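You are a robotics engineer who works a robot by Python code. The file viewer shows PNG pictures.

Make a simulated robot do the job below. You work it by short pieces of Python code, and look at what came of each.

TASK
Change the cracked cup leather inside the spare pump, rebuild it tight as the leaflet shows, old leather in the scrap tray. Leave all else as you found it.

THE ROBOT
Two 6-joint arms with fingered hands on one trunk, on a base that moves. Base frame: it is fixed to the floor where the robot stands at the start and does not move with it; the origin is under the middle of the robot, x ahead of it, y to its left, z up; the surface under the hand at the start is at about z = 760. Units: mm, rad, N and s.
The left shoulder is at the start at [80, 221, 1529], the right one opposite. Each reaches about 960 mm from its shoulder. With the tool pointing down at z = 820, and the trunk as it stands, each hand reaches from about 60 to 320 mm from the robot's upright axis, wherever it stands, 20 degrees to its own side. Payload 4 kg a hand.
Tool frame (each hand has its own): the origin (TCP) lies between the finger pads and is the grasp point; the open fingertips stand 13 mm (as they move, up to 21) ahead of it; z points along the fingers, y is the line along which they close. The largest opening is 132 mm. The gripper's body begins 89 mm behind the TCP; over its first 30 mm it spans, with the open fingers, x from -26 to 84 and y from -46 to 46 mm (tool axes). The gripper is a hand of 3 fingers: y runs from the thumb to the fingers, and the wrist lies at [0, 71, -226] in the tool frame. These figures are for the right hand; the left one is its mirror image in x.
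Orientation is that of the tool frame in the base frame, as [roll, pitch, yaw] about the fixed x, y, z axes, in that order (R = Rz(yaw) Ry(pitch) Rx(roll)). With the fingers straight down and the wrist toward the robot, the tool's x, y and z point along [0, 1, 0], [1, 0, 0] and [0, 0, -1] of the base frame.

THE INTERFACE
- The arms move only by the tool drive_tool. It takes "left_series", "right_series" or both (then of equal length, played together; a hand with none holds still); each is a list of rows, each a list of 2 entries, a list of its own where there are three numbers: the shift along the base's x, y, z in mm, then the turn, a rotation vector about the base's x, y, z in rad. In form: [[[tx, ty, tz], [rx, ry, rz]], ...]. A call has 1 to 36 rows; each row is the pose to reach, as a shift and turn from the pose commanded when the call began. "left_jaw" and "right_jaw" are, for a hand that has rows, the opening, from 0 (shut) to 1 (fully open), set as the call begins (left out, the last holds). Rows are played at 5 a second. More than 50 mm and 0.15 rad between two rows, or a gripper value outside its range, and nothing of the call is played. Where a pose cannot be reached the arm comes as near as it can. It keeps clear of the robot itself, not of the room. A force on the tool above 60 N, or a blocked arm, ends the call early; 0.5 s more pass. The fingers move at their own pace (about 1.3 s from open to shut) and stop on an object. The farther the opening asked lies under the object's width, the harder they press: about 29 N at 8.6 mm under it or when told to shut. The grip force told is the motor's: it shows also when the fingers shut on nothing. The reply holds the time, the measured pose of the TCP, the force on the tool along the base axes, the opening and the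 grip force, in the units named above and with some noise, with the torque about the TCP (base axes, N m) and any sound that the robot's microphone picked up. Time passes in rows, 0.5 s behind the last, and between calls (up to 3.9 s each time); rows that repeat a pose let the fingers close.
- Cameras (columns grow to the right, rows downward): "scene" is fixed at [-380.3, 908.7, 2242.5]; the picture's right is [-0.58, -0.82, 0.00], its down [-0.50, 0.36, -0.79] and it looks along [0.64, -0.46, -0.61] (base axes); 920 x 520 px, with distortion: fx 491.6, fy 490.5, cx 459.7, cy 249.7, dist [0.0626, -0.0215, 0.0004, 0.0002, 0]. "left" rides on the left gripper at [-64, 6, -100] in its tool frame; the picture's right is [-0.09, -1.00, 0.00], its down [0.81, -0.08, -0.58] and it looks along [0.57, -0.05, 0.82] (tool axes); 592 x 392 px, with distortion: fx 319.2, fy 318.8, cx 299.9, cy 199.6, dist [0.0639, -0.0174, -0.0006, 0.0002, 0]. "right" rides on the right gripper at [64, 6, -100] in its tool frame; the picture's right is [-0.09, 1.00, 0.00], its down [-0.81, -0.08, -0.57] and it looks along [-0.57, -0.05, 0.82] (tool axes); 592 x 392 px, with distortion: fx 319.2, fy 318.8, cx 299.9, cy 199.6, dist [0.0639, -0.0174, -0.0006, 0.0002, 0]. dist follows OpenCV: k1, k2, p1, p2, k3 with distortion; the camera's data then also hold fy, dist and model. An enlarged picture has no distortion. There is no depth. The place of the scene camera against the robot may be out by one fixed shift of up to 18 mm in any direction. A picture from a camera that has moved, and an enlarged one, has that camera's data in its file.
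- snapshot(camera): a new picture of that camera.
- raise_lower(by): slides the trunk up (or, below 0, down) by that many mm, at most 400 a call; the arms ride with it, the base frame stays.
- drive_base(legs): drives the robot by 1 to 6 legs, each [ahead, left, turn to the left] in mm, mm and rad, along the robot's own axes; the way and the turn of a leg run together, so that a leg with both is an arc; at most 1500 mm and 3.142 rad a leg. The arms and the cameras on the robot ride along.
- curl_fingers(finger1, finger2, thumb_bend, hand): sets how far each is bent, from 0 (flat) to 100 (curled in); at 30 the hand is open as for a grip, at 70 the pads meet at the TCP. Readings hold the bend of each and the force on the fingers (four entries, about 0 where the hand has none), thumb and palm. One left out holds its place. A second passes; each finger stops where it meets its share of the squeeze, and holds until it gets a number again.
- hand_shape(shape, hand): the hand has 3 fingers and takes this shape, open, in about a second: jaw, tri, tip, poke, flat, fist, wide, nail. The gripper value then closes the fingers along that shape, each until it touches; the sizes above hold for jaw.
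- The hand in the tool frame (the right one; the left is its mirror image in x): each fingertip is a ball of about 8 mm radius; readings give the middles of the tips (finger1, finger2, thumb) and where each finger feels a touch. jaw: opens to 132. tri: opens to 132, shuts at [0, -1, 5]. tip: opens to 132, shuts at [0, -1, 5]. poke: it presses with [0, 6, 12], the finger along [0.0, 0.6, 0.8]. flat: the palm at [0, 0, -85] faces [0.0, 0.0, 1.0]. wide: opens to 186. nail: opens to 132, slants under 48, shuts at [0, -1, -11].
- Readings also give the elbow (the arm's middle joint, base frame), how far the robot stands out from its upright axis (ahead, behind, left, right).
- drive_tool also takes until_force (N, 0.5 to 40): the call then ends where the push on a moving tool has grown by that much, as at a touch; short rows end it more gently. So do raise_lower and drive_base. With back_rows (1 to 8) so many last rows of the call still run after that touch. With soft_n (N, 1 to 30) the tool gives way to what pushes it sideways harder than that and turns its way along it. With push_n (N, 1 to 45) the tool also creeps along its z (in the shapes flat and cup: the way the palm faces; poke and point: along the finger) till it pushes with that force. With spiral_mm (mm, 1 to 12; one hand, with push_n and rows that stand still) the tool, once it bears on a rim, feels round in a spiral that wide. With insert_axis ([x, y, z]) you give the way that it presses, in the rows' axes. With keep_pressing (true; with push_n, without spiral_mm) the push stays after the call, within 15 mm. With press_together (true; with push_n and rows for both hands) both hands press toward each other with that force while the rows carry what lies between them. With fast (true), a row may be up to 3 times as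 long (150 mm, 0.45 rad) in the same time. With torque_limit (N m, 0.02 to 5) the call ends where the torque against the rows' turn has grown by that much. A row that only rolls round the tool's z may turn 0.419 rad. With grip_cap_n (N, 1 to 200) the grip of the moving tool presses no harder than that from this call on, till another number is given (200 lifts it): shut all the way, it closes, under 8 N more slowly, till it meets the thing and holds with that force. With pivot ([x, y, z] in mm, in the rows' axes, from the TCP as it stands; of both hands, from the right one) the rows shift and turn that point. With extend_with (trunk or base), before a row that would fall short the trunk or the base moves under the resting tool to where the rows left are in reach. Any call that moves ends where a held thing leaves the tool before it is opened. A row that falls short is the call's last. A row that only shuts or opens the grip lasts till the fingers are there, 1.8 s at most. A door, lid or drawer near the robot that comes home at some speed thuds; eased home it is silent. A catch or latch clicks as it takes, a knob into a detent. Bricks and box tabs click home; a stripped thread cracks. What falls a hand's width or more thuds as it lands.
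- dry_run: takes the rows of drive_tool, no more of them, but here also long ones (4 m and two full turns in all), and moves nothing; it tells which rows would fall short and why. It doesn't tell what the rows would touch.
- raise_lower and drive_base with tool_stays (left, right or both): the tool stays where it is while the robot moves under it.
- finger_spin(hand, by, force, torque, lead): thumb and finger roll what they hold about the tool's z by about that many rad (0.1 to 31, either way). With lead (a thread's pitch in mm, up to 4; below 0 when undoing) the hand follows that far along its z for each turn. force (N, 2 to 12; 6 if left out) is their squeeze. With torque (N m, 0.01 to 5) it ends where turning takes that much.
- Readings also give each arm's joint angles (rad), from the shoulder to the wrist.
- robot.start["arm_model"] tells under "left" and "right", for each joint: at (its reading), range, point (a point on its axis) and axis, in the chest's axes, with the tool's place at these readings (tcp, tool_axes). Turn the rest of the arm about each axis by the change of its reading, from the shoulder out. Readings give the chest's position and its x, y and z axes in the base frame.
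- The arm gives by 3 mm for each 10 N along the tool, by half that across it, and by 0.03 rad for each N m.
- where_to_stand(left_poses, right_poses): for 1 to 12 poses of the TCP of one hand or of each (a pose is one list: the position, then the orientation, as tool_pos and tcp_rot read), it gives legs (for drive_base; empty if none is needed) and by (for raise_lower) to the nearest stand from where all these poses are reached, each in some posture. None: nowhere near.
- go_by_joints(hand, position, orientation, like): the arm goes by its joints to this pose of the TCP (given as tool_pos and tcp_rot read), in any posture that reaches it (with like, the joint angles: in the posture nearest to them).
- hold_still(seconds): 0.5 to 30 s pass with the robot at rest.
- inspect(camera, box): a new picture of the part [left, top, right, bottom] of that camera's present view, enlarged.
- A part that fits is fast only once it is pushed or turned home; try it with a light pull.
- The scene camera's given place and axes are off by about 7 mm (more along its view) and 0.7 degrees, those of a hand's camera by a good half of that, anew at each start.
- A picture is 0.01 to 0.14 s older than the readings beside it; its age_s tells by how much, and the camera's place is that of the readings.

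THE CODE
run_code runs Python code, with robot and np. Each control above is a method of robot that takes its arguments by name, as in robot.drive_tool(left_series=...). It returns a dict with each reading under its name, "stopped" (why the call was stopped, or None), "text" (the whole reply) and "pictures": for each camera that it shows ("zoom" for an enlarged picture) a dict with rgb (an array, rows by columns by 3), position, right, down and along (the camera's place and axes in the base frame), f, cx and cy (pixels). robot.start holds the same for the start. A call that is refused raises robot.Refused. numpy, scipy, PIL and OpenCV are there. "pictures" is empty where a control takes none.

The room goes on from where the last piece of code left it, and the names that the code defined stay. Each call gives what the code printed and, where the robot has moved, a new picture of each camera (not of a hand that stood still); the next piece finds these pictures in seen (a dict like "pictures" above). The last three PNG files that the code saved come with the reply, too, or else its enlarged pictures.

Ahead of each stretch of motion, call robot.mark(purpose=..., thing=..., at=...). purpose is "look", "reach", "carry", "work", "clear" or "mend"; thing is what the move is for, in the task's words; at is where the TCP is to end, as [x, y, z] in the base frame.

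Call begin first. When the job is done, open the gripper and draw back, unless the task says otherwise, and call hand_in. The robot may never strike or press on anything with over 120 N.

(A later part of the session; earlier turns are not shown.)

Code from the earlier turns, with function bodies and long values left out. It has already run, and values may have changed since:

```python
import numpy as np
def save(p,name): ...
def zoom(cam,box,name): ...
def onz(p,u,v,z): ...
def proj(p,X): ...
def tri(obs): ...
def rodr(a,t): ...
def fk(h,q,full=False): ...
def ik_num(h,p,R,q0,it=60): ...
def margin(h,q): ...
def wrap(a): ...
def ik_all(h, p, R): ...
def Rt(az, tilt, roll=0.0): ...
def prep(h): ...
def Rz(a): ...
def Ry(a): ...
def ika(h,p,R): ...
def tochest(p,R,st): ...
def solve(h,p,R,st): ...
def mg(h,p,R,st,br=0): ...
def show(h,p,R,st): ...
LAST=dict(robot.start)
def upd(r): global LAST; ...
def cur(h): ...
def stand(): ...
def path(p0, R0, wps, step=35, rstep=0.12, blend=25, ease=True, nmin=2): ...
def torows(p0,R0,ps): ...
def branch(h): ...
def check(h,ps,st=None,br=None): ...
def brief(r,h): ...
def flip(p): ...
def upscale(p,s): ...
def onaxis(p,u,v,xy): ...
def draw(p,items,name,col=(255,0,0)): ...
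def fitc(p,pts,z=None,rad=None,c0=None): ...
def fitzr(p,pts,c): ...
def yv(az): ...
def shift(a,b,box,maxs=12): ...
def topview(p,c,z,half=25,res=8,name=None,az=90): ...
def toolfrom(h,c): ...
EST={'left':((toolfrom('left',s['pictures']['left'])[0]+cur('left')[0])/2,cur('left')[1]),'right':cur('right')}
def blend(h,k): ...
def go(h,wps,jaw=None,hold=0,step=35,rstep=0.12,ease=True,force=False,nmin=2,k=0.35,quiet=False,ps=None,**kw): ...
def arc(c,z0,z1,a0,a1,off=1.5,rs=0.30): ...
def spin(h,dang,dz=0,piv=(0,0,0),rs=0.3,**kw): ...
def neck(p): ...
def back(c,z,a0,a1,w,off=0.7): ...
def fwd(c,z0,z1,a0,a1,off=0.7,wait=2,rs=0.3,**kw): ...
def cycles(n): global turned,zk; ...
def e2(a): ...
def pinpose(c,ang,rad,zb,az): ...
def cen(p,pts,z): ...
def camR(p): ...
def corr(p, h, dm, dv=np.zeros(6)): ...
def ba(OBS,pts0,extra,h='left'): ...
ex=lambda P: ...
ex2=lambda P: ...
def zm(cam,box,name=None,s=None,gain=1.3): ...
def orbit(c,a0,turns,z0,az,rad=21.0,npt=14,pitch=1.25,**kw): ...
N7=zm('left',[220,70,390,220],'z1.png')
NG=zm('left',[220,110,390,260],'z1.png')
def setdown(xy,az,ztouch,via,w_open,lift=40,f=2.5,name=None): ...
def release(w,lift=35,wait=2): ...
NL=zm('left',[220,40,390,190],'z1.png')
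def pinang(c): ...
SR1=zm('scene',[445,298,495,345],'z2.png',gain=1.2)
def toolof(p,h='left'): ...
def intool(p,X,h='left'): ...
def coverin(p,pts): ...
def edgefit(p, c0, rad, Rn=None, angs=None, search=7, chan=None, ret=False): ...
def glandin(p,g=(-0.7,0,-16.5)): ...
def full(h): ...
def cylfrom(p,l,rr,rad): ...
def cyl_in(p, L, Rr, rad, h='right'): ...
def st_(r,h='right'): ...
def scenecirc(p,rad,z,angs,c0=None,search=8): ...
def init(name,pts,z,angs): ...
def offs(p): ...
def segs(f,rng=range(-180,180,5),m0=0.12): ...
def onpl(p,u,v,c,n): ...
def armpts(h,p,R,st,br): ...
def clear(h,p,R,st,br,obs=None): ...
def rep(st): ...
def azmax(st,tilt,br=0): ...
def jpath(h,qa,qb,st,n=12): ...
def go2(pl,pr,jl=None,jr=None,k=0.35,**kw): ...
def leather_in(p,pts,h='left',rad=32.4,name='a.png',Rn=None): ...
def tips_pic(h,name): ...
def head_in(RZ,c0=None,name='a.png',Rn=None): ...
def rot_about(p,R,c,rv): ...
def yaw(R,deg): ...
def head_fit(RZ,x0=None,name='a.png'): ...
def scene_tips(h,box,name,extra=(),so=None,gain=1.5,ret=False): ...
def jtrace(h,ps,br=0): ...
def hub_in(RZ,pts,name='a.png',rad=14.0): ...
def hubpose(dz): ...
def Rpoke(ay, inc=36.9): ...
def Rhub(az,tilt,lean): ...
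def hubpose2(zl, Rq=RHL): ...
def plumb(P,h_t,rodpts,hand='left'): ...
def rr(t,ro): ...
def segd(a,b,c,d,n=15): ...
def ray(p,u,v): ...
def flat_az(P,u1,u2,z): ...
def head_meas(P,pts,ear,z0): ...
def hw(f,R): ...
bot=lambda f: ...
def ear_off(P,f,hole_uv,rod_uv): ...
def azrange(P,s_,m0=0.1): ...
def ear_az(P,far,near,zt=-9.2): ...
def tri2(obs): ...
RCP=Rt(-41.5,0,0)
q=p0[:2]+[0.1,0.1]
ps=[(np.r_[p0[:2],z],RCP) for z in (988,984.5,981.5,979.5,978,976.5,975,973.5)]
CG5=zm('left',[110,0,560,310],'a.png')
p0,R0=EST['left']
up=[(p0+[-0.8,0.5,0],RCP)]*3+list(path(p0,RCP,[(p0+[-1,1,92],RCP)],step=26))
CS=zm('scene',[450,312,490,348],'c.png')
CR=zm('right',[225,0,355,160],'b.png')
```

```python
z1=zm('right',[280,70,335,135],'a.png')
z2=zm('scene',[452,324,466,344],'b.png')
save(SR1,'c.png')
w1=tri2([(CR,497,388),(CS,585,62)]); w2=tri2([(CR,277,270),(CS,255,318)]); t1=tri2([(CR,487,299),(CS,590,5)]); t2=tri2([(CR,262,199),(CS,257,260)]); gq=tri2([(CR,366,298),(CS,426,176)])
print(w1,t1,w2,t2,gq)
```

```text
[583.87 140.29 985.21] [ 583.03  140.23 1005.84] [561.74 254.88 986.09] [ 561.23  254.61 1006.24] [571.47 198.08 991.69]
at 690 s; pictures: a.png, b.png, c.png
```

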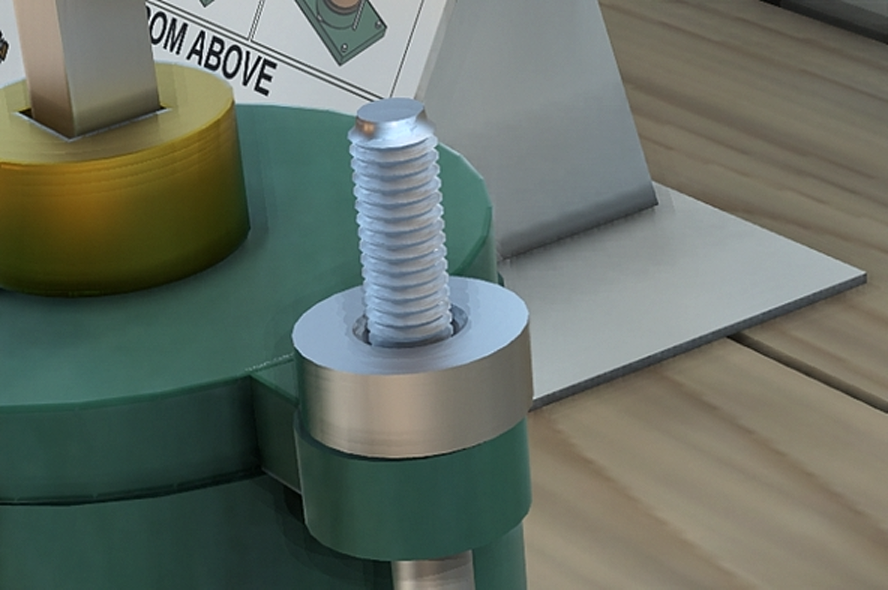

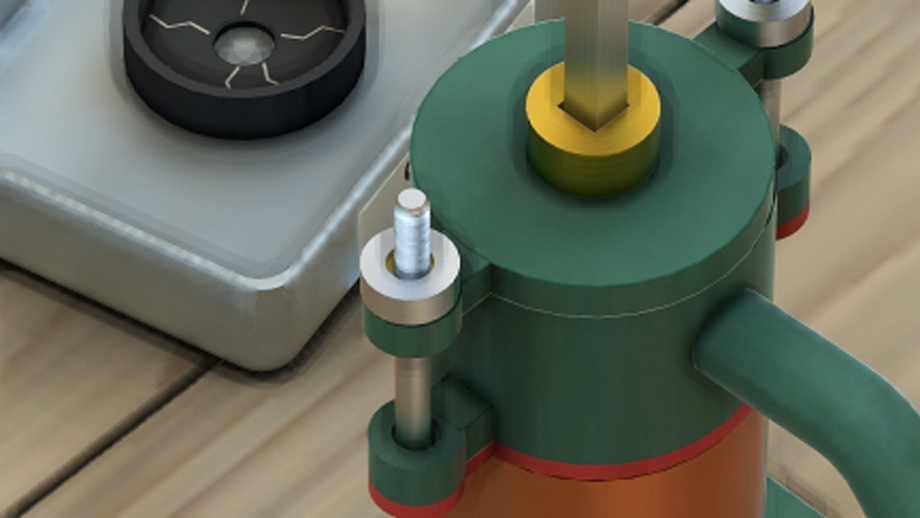

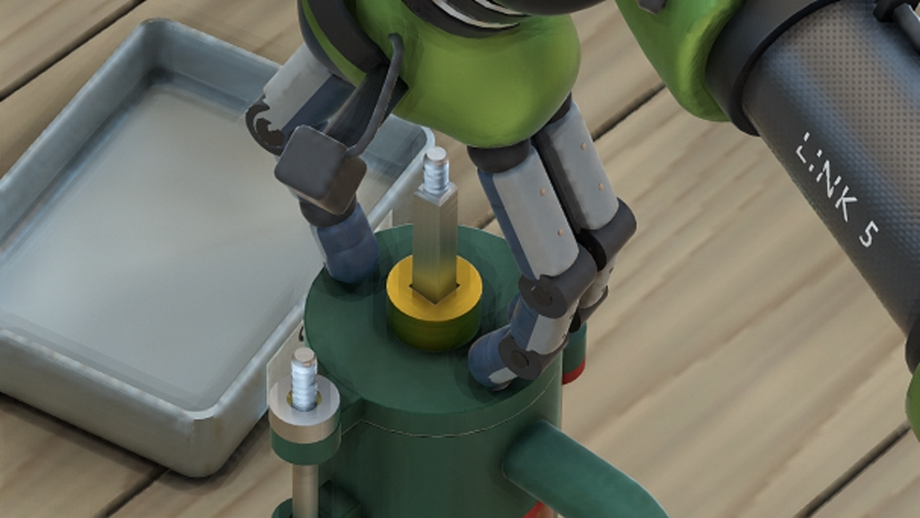

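```python
save(NL,'a.png'); save(NG,'b.png'); save(N7,'c.png')
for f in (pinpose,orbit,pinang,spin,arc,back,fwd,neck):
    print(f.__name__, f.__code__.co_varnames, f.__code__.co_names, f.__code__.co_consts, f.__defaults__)
import dis; dis.dis(pinpose); dis.dis(orbit); dis.dis(pinang)
```

```text
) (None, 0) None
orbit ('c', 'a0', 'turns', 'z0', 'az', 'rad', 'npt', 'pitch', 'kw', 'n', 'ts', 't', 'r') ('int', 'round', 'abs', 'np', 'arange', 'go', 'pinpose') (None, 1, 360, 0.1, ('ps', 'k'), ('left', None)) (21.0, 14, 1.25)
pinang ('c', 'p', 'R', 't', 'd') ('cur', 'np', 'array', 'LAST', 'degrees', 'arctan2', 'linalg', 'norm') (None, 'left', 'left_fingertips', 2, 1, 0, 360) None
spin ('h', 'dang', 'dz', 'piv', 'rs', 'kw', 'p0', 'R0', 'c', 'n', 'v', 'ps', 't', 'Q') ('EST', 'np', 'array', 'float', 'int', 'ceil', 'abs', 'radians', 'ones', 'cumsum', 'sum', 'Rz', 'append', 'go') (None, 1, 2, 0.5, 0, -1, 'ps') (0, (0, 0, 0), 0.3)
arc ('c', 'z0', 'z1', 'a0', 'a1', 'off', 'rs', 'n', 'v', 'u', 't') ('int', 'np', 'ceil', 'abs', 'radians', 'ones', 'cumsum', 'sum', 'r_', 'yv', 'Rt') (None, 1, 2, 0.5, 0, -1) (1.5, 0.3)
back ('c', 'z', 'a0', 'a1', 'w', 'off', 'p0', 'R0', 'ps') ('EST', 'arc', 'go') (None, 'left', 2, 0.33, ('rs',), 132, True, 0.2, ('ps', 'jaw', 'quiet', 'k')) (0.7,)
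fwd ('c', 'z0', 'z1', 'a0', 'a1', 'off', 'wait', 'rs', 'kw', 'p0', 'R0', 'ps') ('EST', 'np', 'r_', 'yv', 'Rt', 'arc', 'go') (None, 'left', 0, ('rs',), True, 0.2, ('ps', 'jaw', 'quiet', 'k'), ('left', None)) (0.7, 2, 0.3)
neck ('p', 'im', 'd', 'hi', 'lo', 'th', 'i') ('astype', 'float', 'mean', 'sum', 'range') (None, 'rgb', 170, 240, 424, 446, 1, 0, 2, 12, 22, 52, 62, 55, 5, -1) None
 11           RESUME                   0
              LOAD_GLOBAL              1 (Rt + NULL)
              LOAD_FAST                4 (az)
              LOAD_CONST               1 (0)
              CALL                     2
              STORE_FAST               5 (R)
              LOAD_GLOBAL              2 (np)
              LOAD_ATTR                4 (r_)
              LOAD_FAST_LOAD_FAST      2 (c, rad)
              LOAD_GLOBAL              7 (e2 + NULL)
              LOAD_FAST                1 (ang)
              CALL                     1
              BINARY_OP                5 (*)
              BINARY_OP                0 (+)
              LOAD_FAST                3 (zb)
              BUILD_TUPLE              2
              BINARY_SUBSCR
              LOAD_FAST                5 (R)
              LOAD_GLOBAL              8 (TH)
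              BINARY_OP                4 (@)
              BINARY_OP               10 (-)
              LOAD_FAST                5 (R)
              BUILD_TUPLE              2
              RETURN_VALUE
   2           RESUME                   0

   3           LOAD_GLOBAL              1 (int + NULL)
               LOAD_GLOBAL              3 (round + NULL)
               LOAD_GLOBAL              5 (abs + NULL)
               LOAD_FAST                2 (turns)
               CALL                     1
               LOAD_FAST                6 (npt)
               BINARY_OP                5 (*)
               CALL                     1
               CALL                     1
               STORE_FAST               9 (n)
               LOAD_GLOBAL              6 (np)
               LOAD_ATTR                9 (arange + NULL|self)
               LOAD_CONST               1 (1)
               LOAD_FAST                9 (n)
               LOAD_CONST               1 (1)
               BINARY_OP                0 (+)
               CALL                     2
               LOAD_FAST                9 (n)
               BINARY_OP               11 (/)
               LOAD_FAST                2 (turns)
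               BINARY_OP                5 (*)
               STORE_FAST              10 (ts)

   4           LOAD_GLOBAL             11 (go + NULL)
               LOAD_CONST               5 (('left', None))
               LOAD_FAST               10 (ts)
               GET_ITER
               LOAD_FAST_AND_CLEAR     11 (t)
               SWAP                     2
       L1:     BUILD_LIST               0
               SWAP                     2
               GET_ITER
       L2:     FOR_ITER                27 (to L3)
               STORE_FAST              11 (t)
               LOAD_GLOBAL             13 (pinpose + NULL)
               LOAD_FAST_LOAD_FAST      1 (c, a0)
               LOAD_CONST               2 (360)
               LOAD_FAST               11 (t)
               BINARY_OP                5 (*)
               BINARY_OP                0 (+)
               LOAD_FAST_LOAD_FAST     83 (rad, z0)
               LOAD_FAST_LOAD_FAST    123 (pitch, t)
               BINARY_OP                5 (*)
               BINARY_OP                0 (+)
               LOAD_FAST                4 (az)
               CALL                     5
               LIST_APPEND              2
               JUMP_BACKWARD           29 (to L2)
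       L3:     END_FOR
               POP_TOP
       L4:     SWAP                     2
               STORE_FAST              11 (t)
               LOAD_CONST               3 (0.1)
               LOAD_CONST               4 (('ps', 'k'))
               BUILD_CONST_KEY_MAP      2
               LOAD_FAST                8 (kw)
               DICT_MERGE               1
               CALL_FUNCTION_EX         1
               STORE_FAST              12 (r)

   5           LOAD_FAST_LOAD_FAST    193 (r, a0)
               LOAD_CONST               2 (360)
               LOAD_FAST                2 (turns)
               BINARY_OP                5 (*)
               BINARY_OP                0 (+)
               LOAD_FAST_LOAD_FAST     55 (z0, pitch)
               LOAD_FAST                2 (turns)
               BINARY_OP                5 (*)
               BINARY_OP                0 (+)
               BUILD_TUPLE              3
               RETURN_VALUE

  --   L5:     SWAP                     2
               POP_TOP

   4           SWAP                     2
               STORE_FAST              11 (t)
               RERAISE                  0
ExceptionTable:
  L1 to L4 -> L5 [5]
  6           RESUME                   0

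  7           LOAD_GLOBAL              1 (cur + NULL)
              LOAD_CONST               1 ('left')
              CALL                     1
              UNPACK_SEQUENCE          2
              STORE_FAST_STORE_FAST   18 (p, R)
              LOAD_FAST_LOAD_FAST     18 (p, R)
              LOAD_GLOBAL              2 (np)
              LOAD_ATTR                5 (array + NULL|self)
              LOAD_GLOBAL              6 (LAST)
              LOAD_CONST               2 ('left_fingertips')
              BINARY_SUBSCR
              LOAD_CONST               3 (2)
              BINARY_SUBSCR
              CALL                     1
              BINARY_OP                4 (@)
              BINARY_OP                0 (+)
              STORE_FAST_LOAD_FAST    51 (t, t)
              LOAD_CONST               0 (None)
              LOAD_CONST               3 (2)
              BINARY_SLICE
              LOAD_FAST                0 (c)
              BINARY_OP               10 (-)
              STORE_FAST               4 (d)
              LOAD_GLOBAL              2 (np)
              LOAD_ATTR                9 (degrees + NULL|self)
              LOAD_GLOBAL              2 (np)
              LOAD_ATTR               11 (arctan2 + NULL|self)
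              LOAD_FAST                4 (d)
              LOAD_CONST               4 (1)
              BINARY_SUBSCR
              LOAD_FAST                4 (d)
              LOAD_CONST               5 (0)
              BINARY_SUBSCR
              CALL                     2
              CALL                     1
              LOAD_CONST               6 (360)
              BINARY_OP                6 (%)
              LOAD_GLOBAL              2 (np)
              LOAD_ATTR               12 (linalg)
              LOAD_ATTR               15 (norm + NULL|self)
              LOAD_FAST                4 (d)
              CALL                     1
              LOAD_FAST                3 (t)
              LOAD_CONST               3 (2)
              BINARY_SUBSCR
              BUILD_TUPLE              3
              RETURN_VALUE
at 690 s; pictures: a.png, b.png, c.png
```

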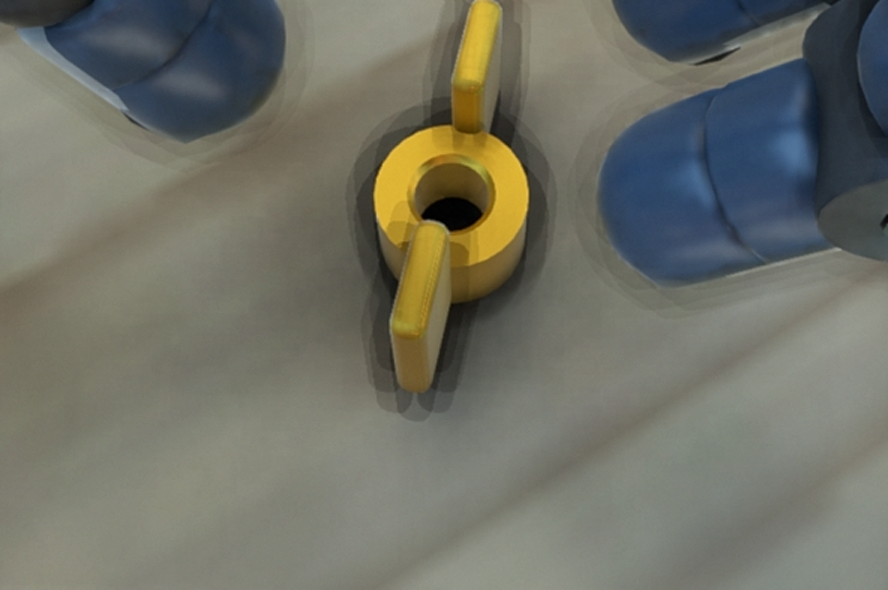

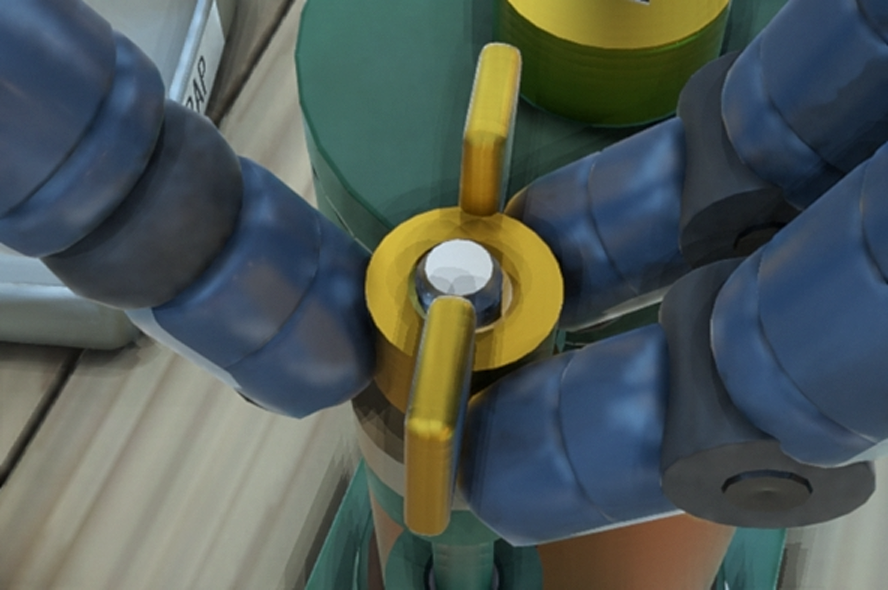

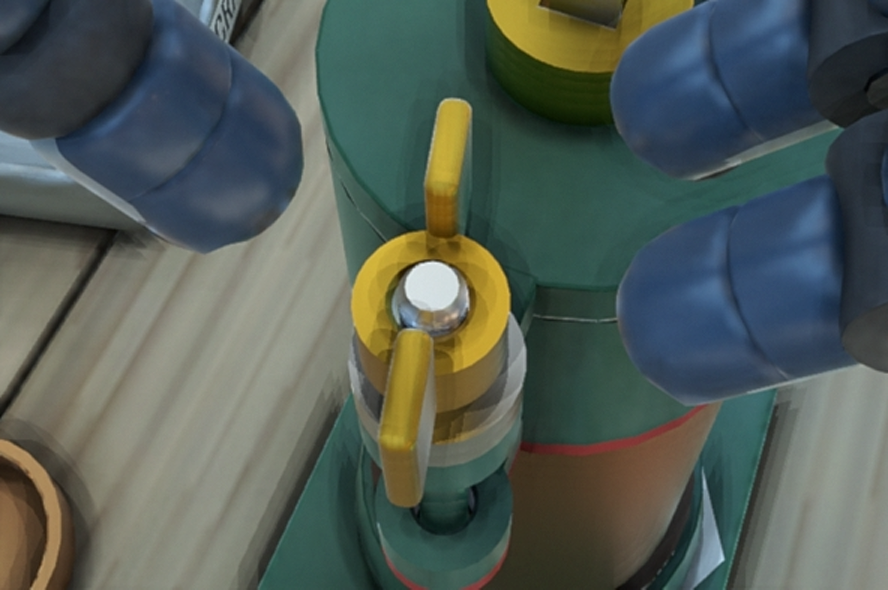

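```python
RNUT=Rt(-26,0,0)
NLH=np.array([395.3,405.4,809.6])
wps=[(np.array([520,255,1078.]),Rt(-38,0,0)),(np.array([420,375,960.]),Rt(-30,0,0)),(NLH+[0,0,35],RNUT),(NLH,RNUT)]
pl=path(*EST['left'],wps,step=36)
print(np.round(check('left',pl),2)); 
for p,R in pl[:7]: print(np.round(p),'thumb',np.round(p+R@np.array([0,-55,14])),'fing',np.round(p+R@np.array([12,55,14])))
robot.mark(purpose='reach', thing='wing nut', at=[395.3,405.4,772.7])
r=go('left',None,ps=pl,jaw=34/132)
a=zm('left',[230,20,390,170],'a.png')
print(NL['cx'],NL['cy'],NL['f'],NL['along'],a['cx'],a['cy'],a['f'],a['along'])
```

```text
[0.46 0.47 0.48 0.55 0.57 0.59 0.62 0.65 0.67 0.71 0.75 0.8  0.87 0.89]
[ 557.  202. 1075.] thumb [ 593.  244. 1061.] fing [ 531.  153. 1061.]
[ 538.  230. 1077.] thumb [ 573.  272. 1063.] fing [ 513.  179. 1063.]
[ 519.  256. 1077.] thumb [ 553.  300. 1063.] fing [ 495.  206. 1063.]
[ 502.  277. 1057.] thumb [ 535.  321. 1043.] fing [ 479.  225. 1043.]
[ 485.  297. 1036.] thumb [ 516.  342. 1022.] fing [ 463.  245. 1022.]
[ 468.  318. 1016.] thumb [ 498.  363. 1002.] fing [ 447.  265. 1002.]
[451. 338. 996.] thumb [480. 385. 982.] fing [431. 285. 982.]
rows 14 margin 0.46 err [-3.5  1.9  0. ] [ 4.  2. -1.]
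t 693.5 stop None | pos [391.8 407.3 809.6] x [ 0.9  -0.44 -0.  ] z [-0.  0. -1.] F [-0.3, 0.2, -0.1] T [0.02, -0.02, 0.02] w 33.7 gf 0.0 ff [0.0, 0.1, 0.1, 0.0, 0.1, 0.0]
   > left joints allow a turn about the tool's z of: [0.349, -5.585]
462.84999999999997 -38.599999999999966 1272.0 [ 0.54 -0.2  -0.82] 482.65000000000003 -118.54999999999998 1279.0500000000002 [ 0.54 -0.2  -0.82]
at 693 s; pictures: scene, left, a.png
```

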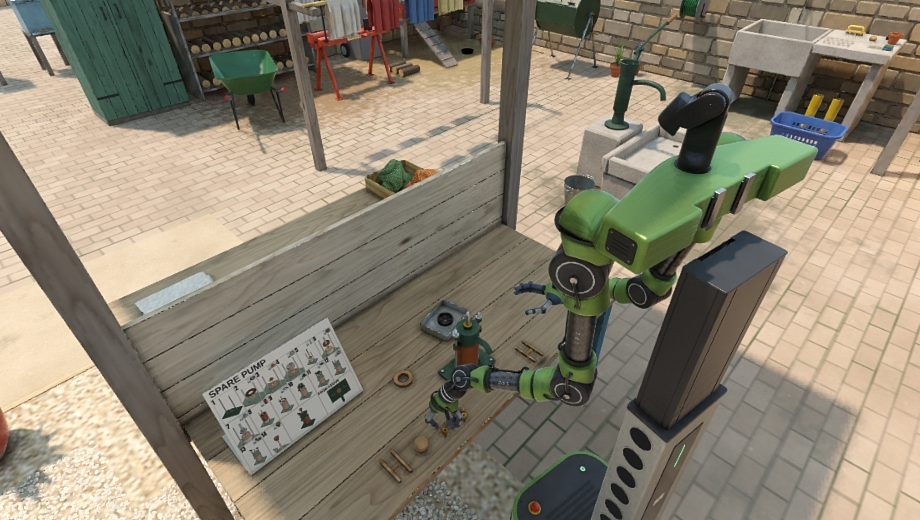

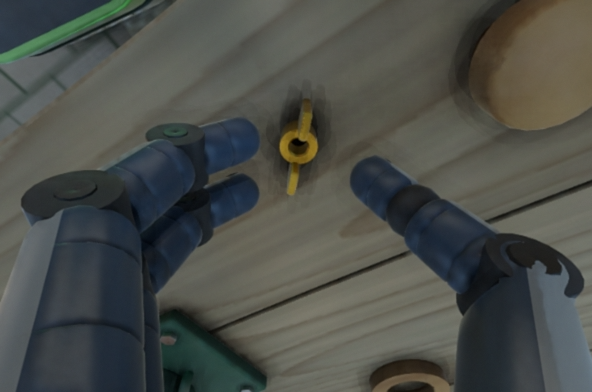

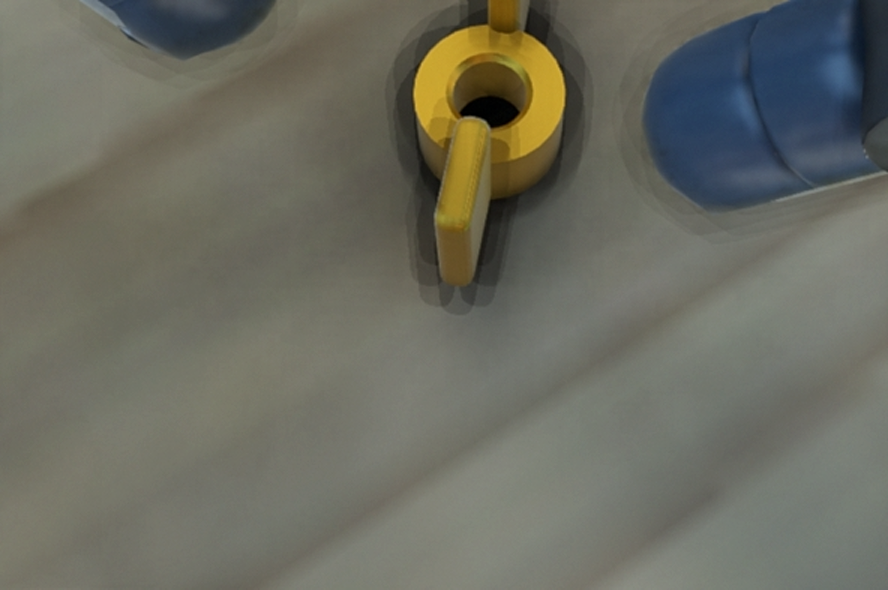

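```python
def nut_in(P,pts,z0,rad=None,z=None):
    f=fitc(P,pts,z=z) if z is not None else fitc(P,pts,rad=rad,c0=z0)
    c=np.r_[f[0][:2],z] if z is not None else f[0]
    tp,tR=toolof(P,'left'); return np.round(f[0],2),f[1],np.round(tR.T@(c-tp),2)
pts=[(414,95),(428,50),(470,27),(535,35),(560,70),(565,105),(550,140),(510,160)]
n1=nut_in(a,pts,770,z=769.7); print(n1)
print('NL',nut_in(NL,[(375,195),(390,150),(432,127),(497,136),(522,168),(528,205),(512,243),(470,263)],770,z=769.7))
RNH=n1[0][2]
print('NG',nut_in(NG,[(366,290),(385,240),(440,209),(515,218),(552,255),(563,295),(548,335),(500,366),(400,350)],1002,rad=RNH))
w=[np.array(onz(NL,u,v,781.)) for u,v in [(484,8),(410,325)]]; print('wing az',np.degrees(np.arctan2(*(w[0]-w[1])[[1,0]])),np.linalg.norm(w[0]-w[1]))
print(toolof(a,'left')[0],EST['left'][0])
```

```text
(array([396.73, 404.02,   9.18]), np.float64(0.25), array([ 6.05,  2.23, 41.31]))
NL (array([397.35, 404.02,   9.14]), np.float64(0.27), array([ 2.27,  0.38, 39.94]))
NG (array([ 554.72,  245.16, 1002.93]), np.float64(0.19), array([ 2.21,  1.99, -0.  ]))
wing az -31.647323227875177 39.361775472034836
[392.31 408.49 811.03] [394.07 406.06 809.6 ]
at 693 s; pictures: none, as the robot has not moved
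```

```python
p0,R0=EST['left']
RNUT=Rt(-28,0,0)
hubw=p0+R0@n1[2]
# the arm's true place is a little behind the estimate: use the mean of readings
pm=(toolof(a,'left')[0]+cur('left')[0])/2
t=p0+(pm+R0@n1[2]-RNUT@np.array([2.0,2.0,3.3])-pm); t[2]=773.3; print(t)
r=go('left',[(t+[0,0,14],RNUT),(t,RNUT)],step=11)
a=zm('left',[220,80,400,230],'a.png')
```

```text
[397.67 404.17 773.3 ]
rows 5 margin 0.71 err [-0.77  0.03  1.4 ] [1. 5. 8.]
t 694.8 stop None | pos [396.9 404.2 774.7] x [ 0.89 -0.46 -0.01] z [-0.01  0.   -1.  ] F [0.1, -0.5, 0.7] T [-0.01, 0.0, -0.01] w 33.7 gf 0.0 ff [0.0, 0.2, 0.0, 0.0, 0.1, 0.0]
   > left joints allow a turn about the tool's z of: [0.175, -5.585]
at 695 s; pictures: scene, left, a.png
```

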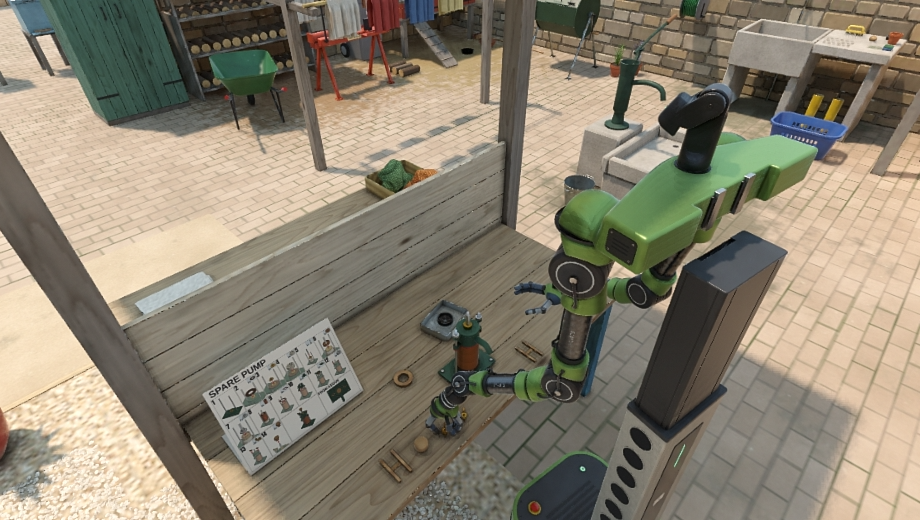

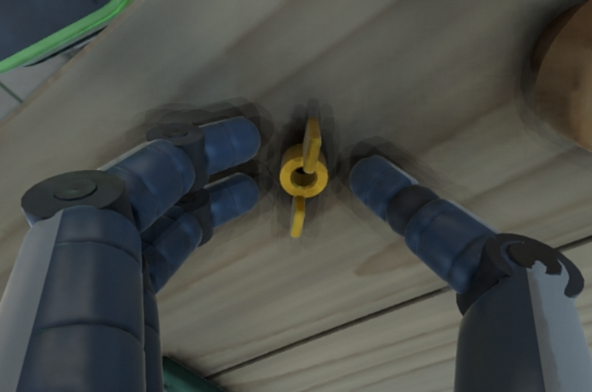

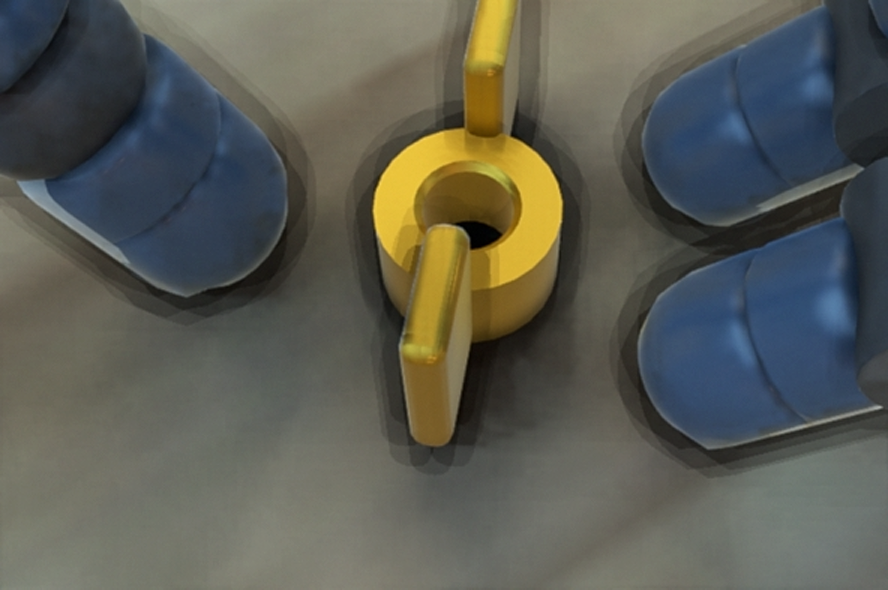

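```python
n2=nut_in(a,[(373,208),(390,160),(440,131),(515,138),(550,170),(563,212),(545,258),(500,286),(395,262)],770,rad=RNH); print(n2)
p0,R0=EST['left']
dl=R0@(n2[2]-np.array([1.5,2.0,2.6])); print(dl)
t=p0+np.clip(dl,-2.5,2.5)
r=go('left',None,ps=[(t,RNUT)]*6,jaw=0,grip_cap_n=11); st_(r,'left'); print(LAST['left_touch'])
NU0=zm('left',[220,80,400,230],'a.png')
```

```text
(array([397.34, 404.71, 768.85]), np.float64(0.15), array([1.36, 0.45, 5.55]))
[ 0.59  1.44 -2.95]
rows 6 margin 0.70 err [0.8  1.08 3.31] [-2. -2. -2.]
t 696.6 stop None | pos [398.8 406.7 774.6] x [ 0.88 -0.47  0.  ] z [ 0. -0. -1.] F [0.3, -0.3, 6.6] T [-0.05, -0.01, -0.02] w 9.3 gf 11.1 ff [5.8, 8.5, 0.0, 0.0, 10.1, 0.1]
   > left joints allow a turn about the tool's z of: [0.175, -5.585]
   tips [[-11.1, 11.2, 5.5], [11.4, 12.1, 4.4], [-0.2, -13.6, 2.7]] mean [-0.13, -0.12, 6.73]
[[-9.4, 7.8, 7.7], [8.6, 7.7, 7.7], [0.9, -8.3, 4.0]]
at 697 s; pictures: scene, left, a.png
```

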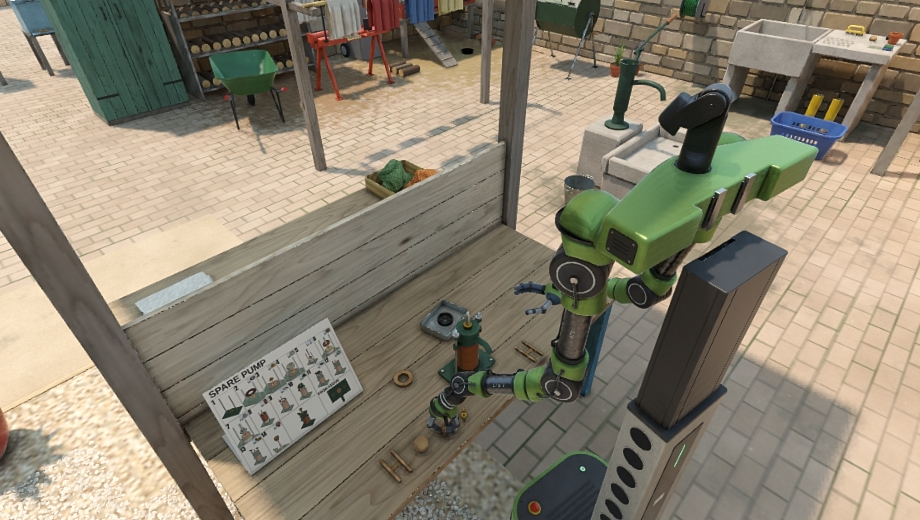

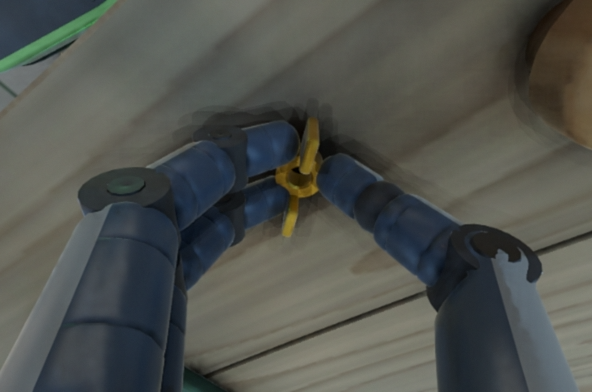

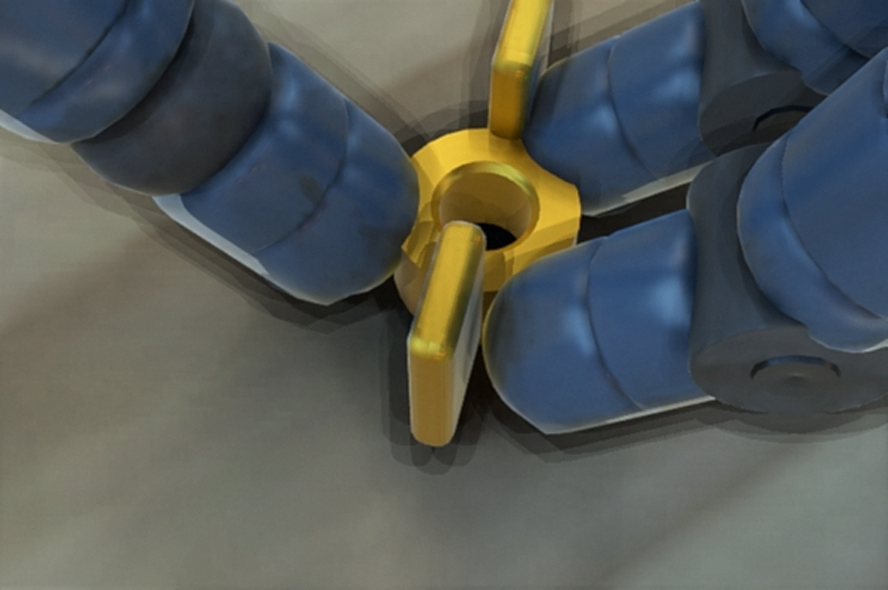

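```python
p0,R0=EST['left']
robot.mark(purpose='carry', thing='wing nut', at=[555,247,1007])
r=go('left',[(p0+[0,0,32],RNUT)],step=9,hold=1); st_(r,'left'); print(LAST['left_touch'])
NU1=zm('left',[220,80,400,230],'a.png')
b=zm('scene',[425,405,470,445],'b.png')
```

```text
rows 6 margin 0.72 err [-0.98  0.1  -0.95] [-3.  0. -1.]
t 698.4 stop None | pos [397.3 406.1 803.5] x [ 0.88 -0.47  0.  ] z [-0. -0. -1.] F [-0.1, -0.7, 0.3] T [0.03, 0.02, -0.01] w 9.8 gf 7.5 ff [3.6, 4.5, 0.0, 0.1, 7.0, 0.0]
   > left joints allow a turn about the tool's z of: [0.349, -5.76]
   tips [[-11.1, 11.2, 5.5], [11.4, 12.1, 4.4], [-0.2, -13.6, 2.7]] mean None
[[-6.2, 7.4, 5.0], [9.3, 8.3, 5.0], [2.0, -7.5, 4.2]]
at 698 s; pictures: scene, left, a.png, b.png
```

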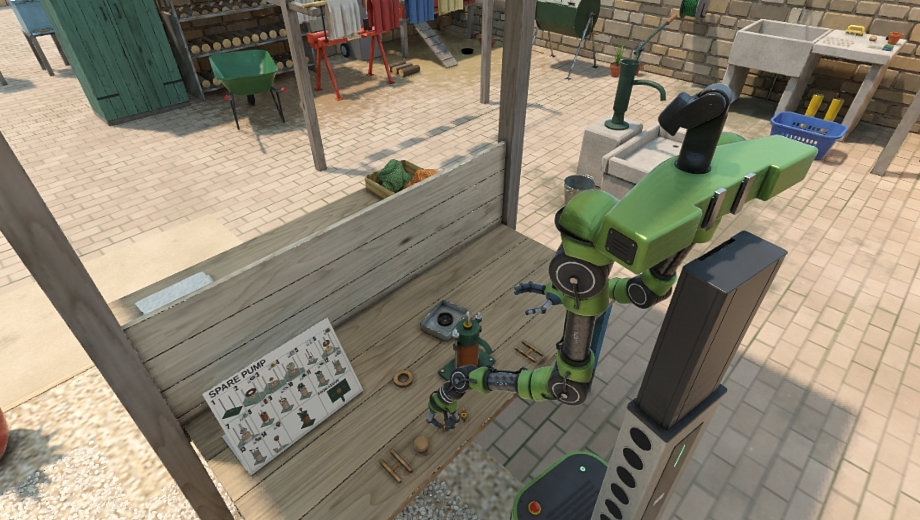

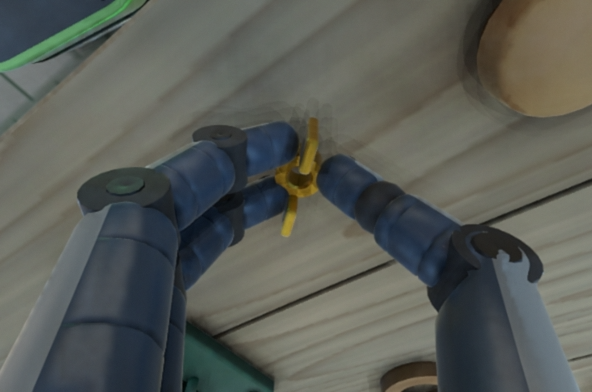

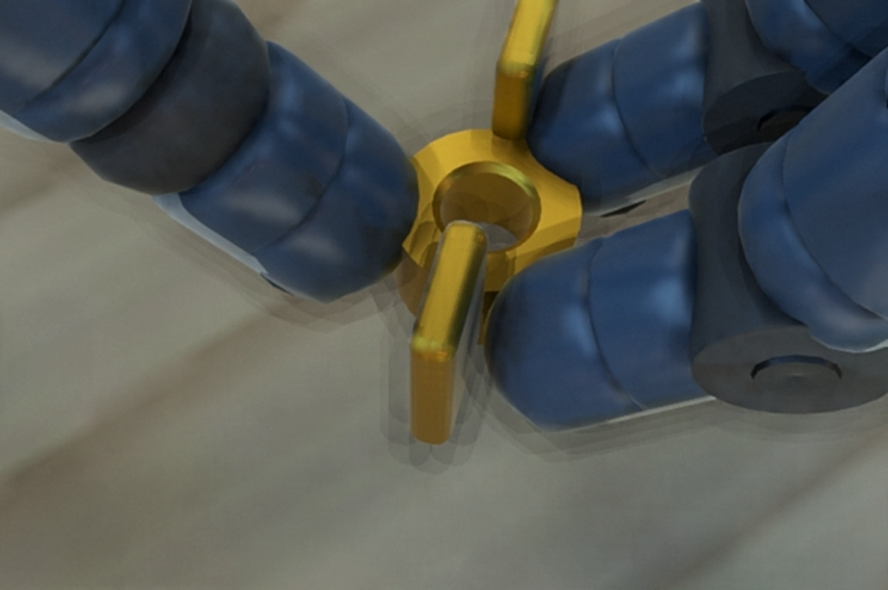

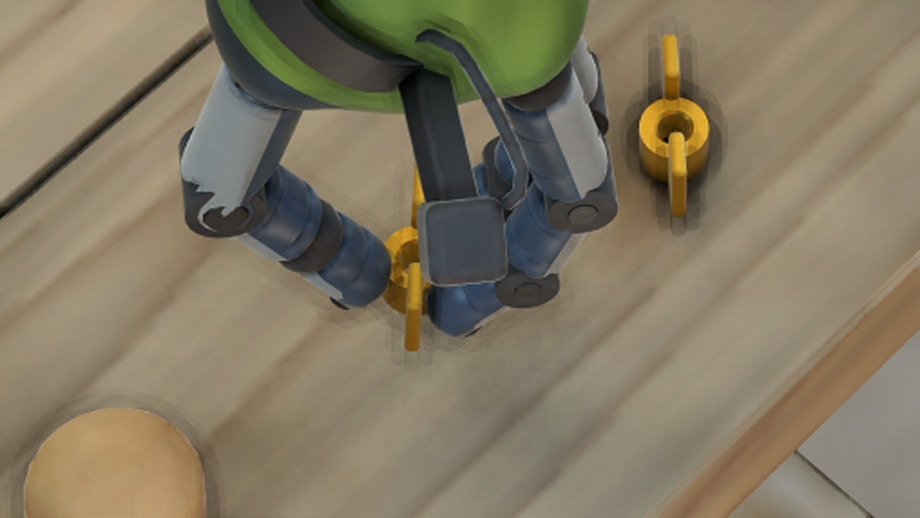

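```python
tp,tR=toolof(NU1,'left')
NIN=tR.T@(np.array(onz(NU1,486,206,tp[2]-5.4))-tp); print(NIN)
RN0=Rt(-30,0,0)
TLh=np.array([554.0,246.3])
hov=np.r_[TLh-(RN0@NIN)[:2],1048.]; print(hov)
wps=[(np.array([420,385,930.]),RN0),(np.array([505,300,1062.]),RN0),(hov+[-3,4,12],RN0),(hov,RN0)]
pl=path(*EST['left'],wps,step=34); print(np.round(check('left',pl),2))
r=go('left',None,ps=pl)
NU2=zm('left',[230,70,380,210],'a.png')
b=zm('scene',[445,308,475,343],'b.png')
c=zm('right',[215,10,305,110],'c.png')
```

```text
[1.4  2.24 5.4 ]
[ 553.91  248.94 1048.  ]
[0.85 0.78 0.74 0.7  0.69 0.7  0.66 0.62 0.59 0.51 0.48 0.45 0.48]
rows 13 margin 0.45 err [ 0.69  2.36 -0.8 ] [5. 1. 1.]
t 701.6 stop None | pos [ 554.6  251.3 1047.2] x [ 0.87 -0.5  -0.  ] z [-0.    0.01 -1.  ] F [-0.2, -0.5, 0.3] T [0.01, 0.0, 0.03] w 9.0 gf 8.0 ff [3.1, 4.8, 0.0, 0.0, 6.7, 0.0]
   > left joints allow a turn about the tool's z of: [0.873, -0.698]
at 702 s; pictures: scene, left, a.png, b.png, c.png
```

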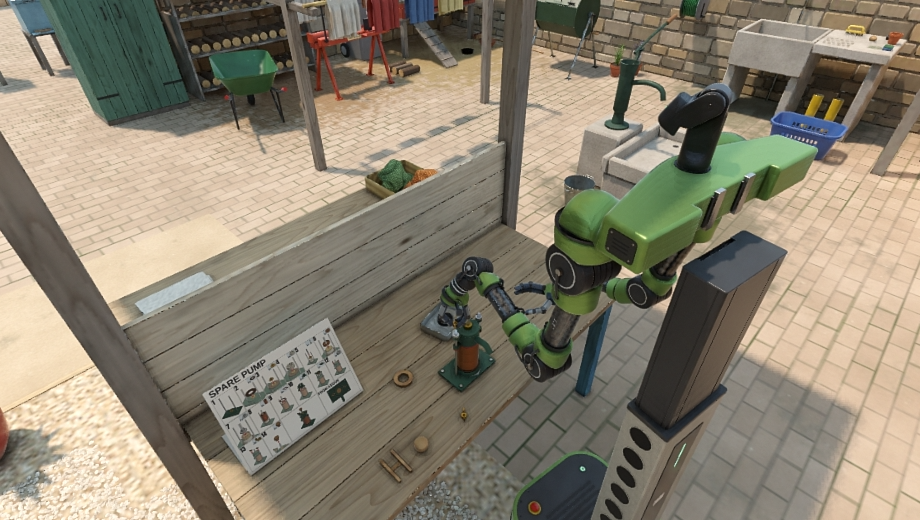

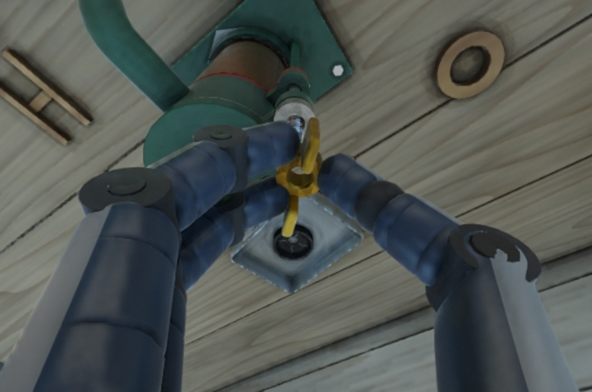

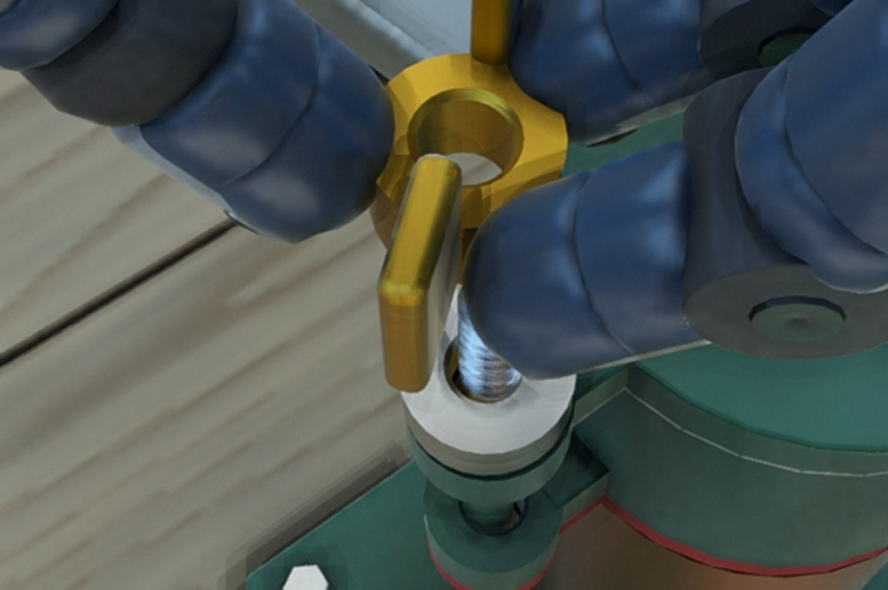

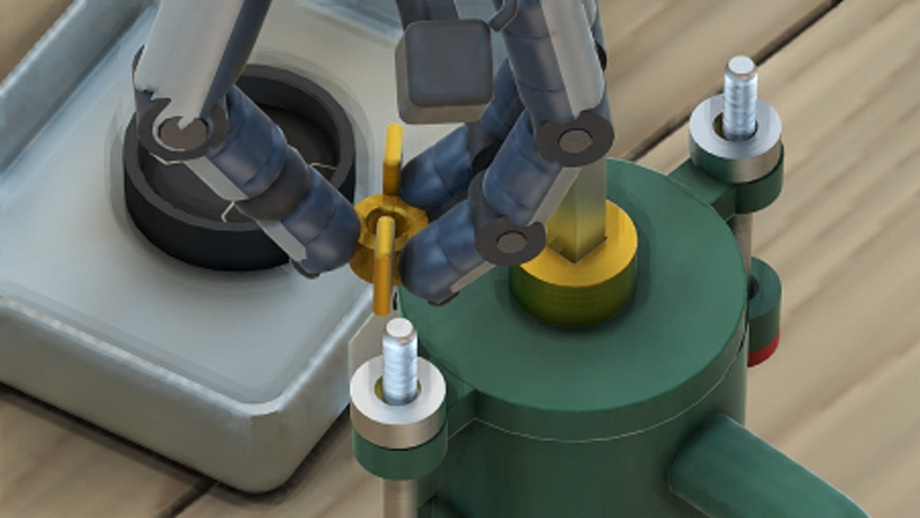

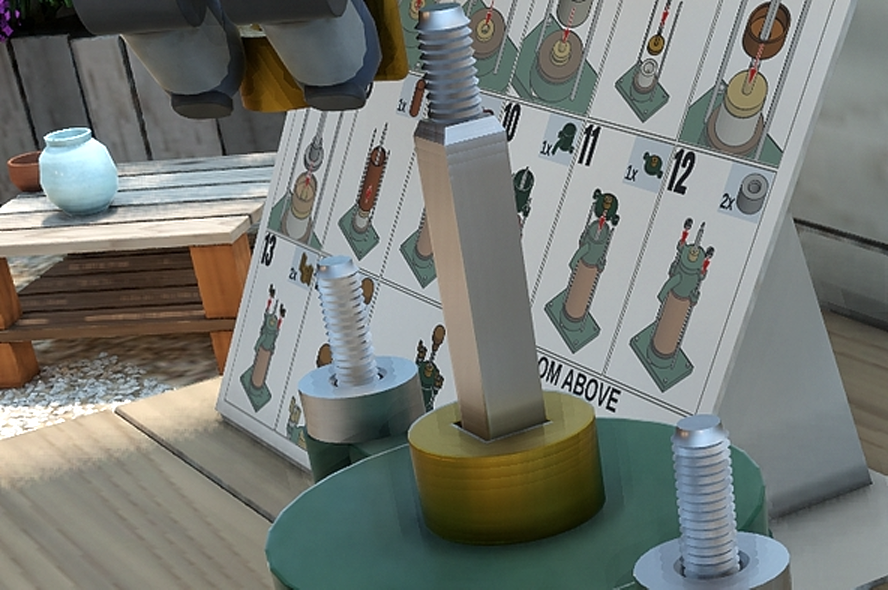

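```python
tp,tR=toolof(NU2,'left'); zt=np.mean([tp[2],cur('left')[0][2],EST['left'][0][2]]); print(tp,zt)
e1=(np.array(onz(b,400,328,1006.5))-np.array(onz(b,385,222,zt-5.4)))[:2]
e2_=(np.array(onz(NU2,490,377,986.))-np.array(onz(NU2,466,136,tp[2]-5.4)))[:2]
print(e1,e2_, tR.T@(np.array(onz(NU2,466,136,tp[2]-5.4))-tp))
```

```text
[ 555.25  251.38 1048.29] 1047.7353266377286
[-0.97 -3.24] [-1.55 -2.17] [1.39 2.04 5.39]
at 702 s; pictures: none, as the robot has not moved
```

```python
p0,R0=EST['left']; print(p0)
t=np.r_[p0[:2]+[-1.3,-3.0],1025.]
r=go('left',[(t,RN0)],step=7)
NU3=zm('left',[230,70,380,210],'a.png')
b=zm('scene',[445,312,470,341],'b.png')
c=zm('right',[220,20,280,85],'c.png')
```

```text
[ 554.15  249.77 1047.72]
rows 5 margin 0.48 err [-0.35  0.33 -0.1 ] [5. 1. 1.]
t 702.9 stop None | pos [ 552.5  247.1 1024.9] x [ 0.87 -0.5  -0.  ] z [-0.    0.01 -1.  ] F [-0.3, 0.7, -0.6] T [-0.02, -0.02, 0.01] w 9.0 gf 8.0 ff [3.1, 4.8, 0.0, 0.0, 6.6, 0.0]
   > left joints allow a turn about the tool's z of: [0.873, -0.873]
at 703 s; pictures: scene, left, a.png, b.png, c.png
```

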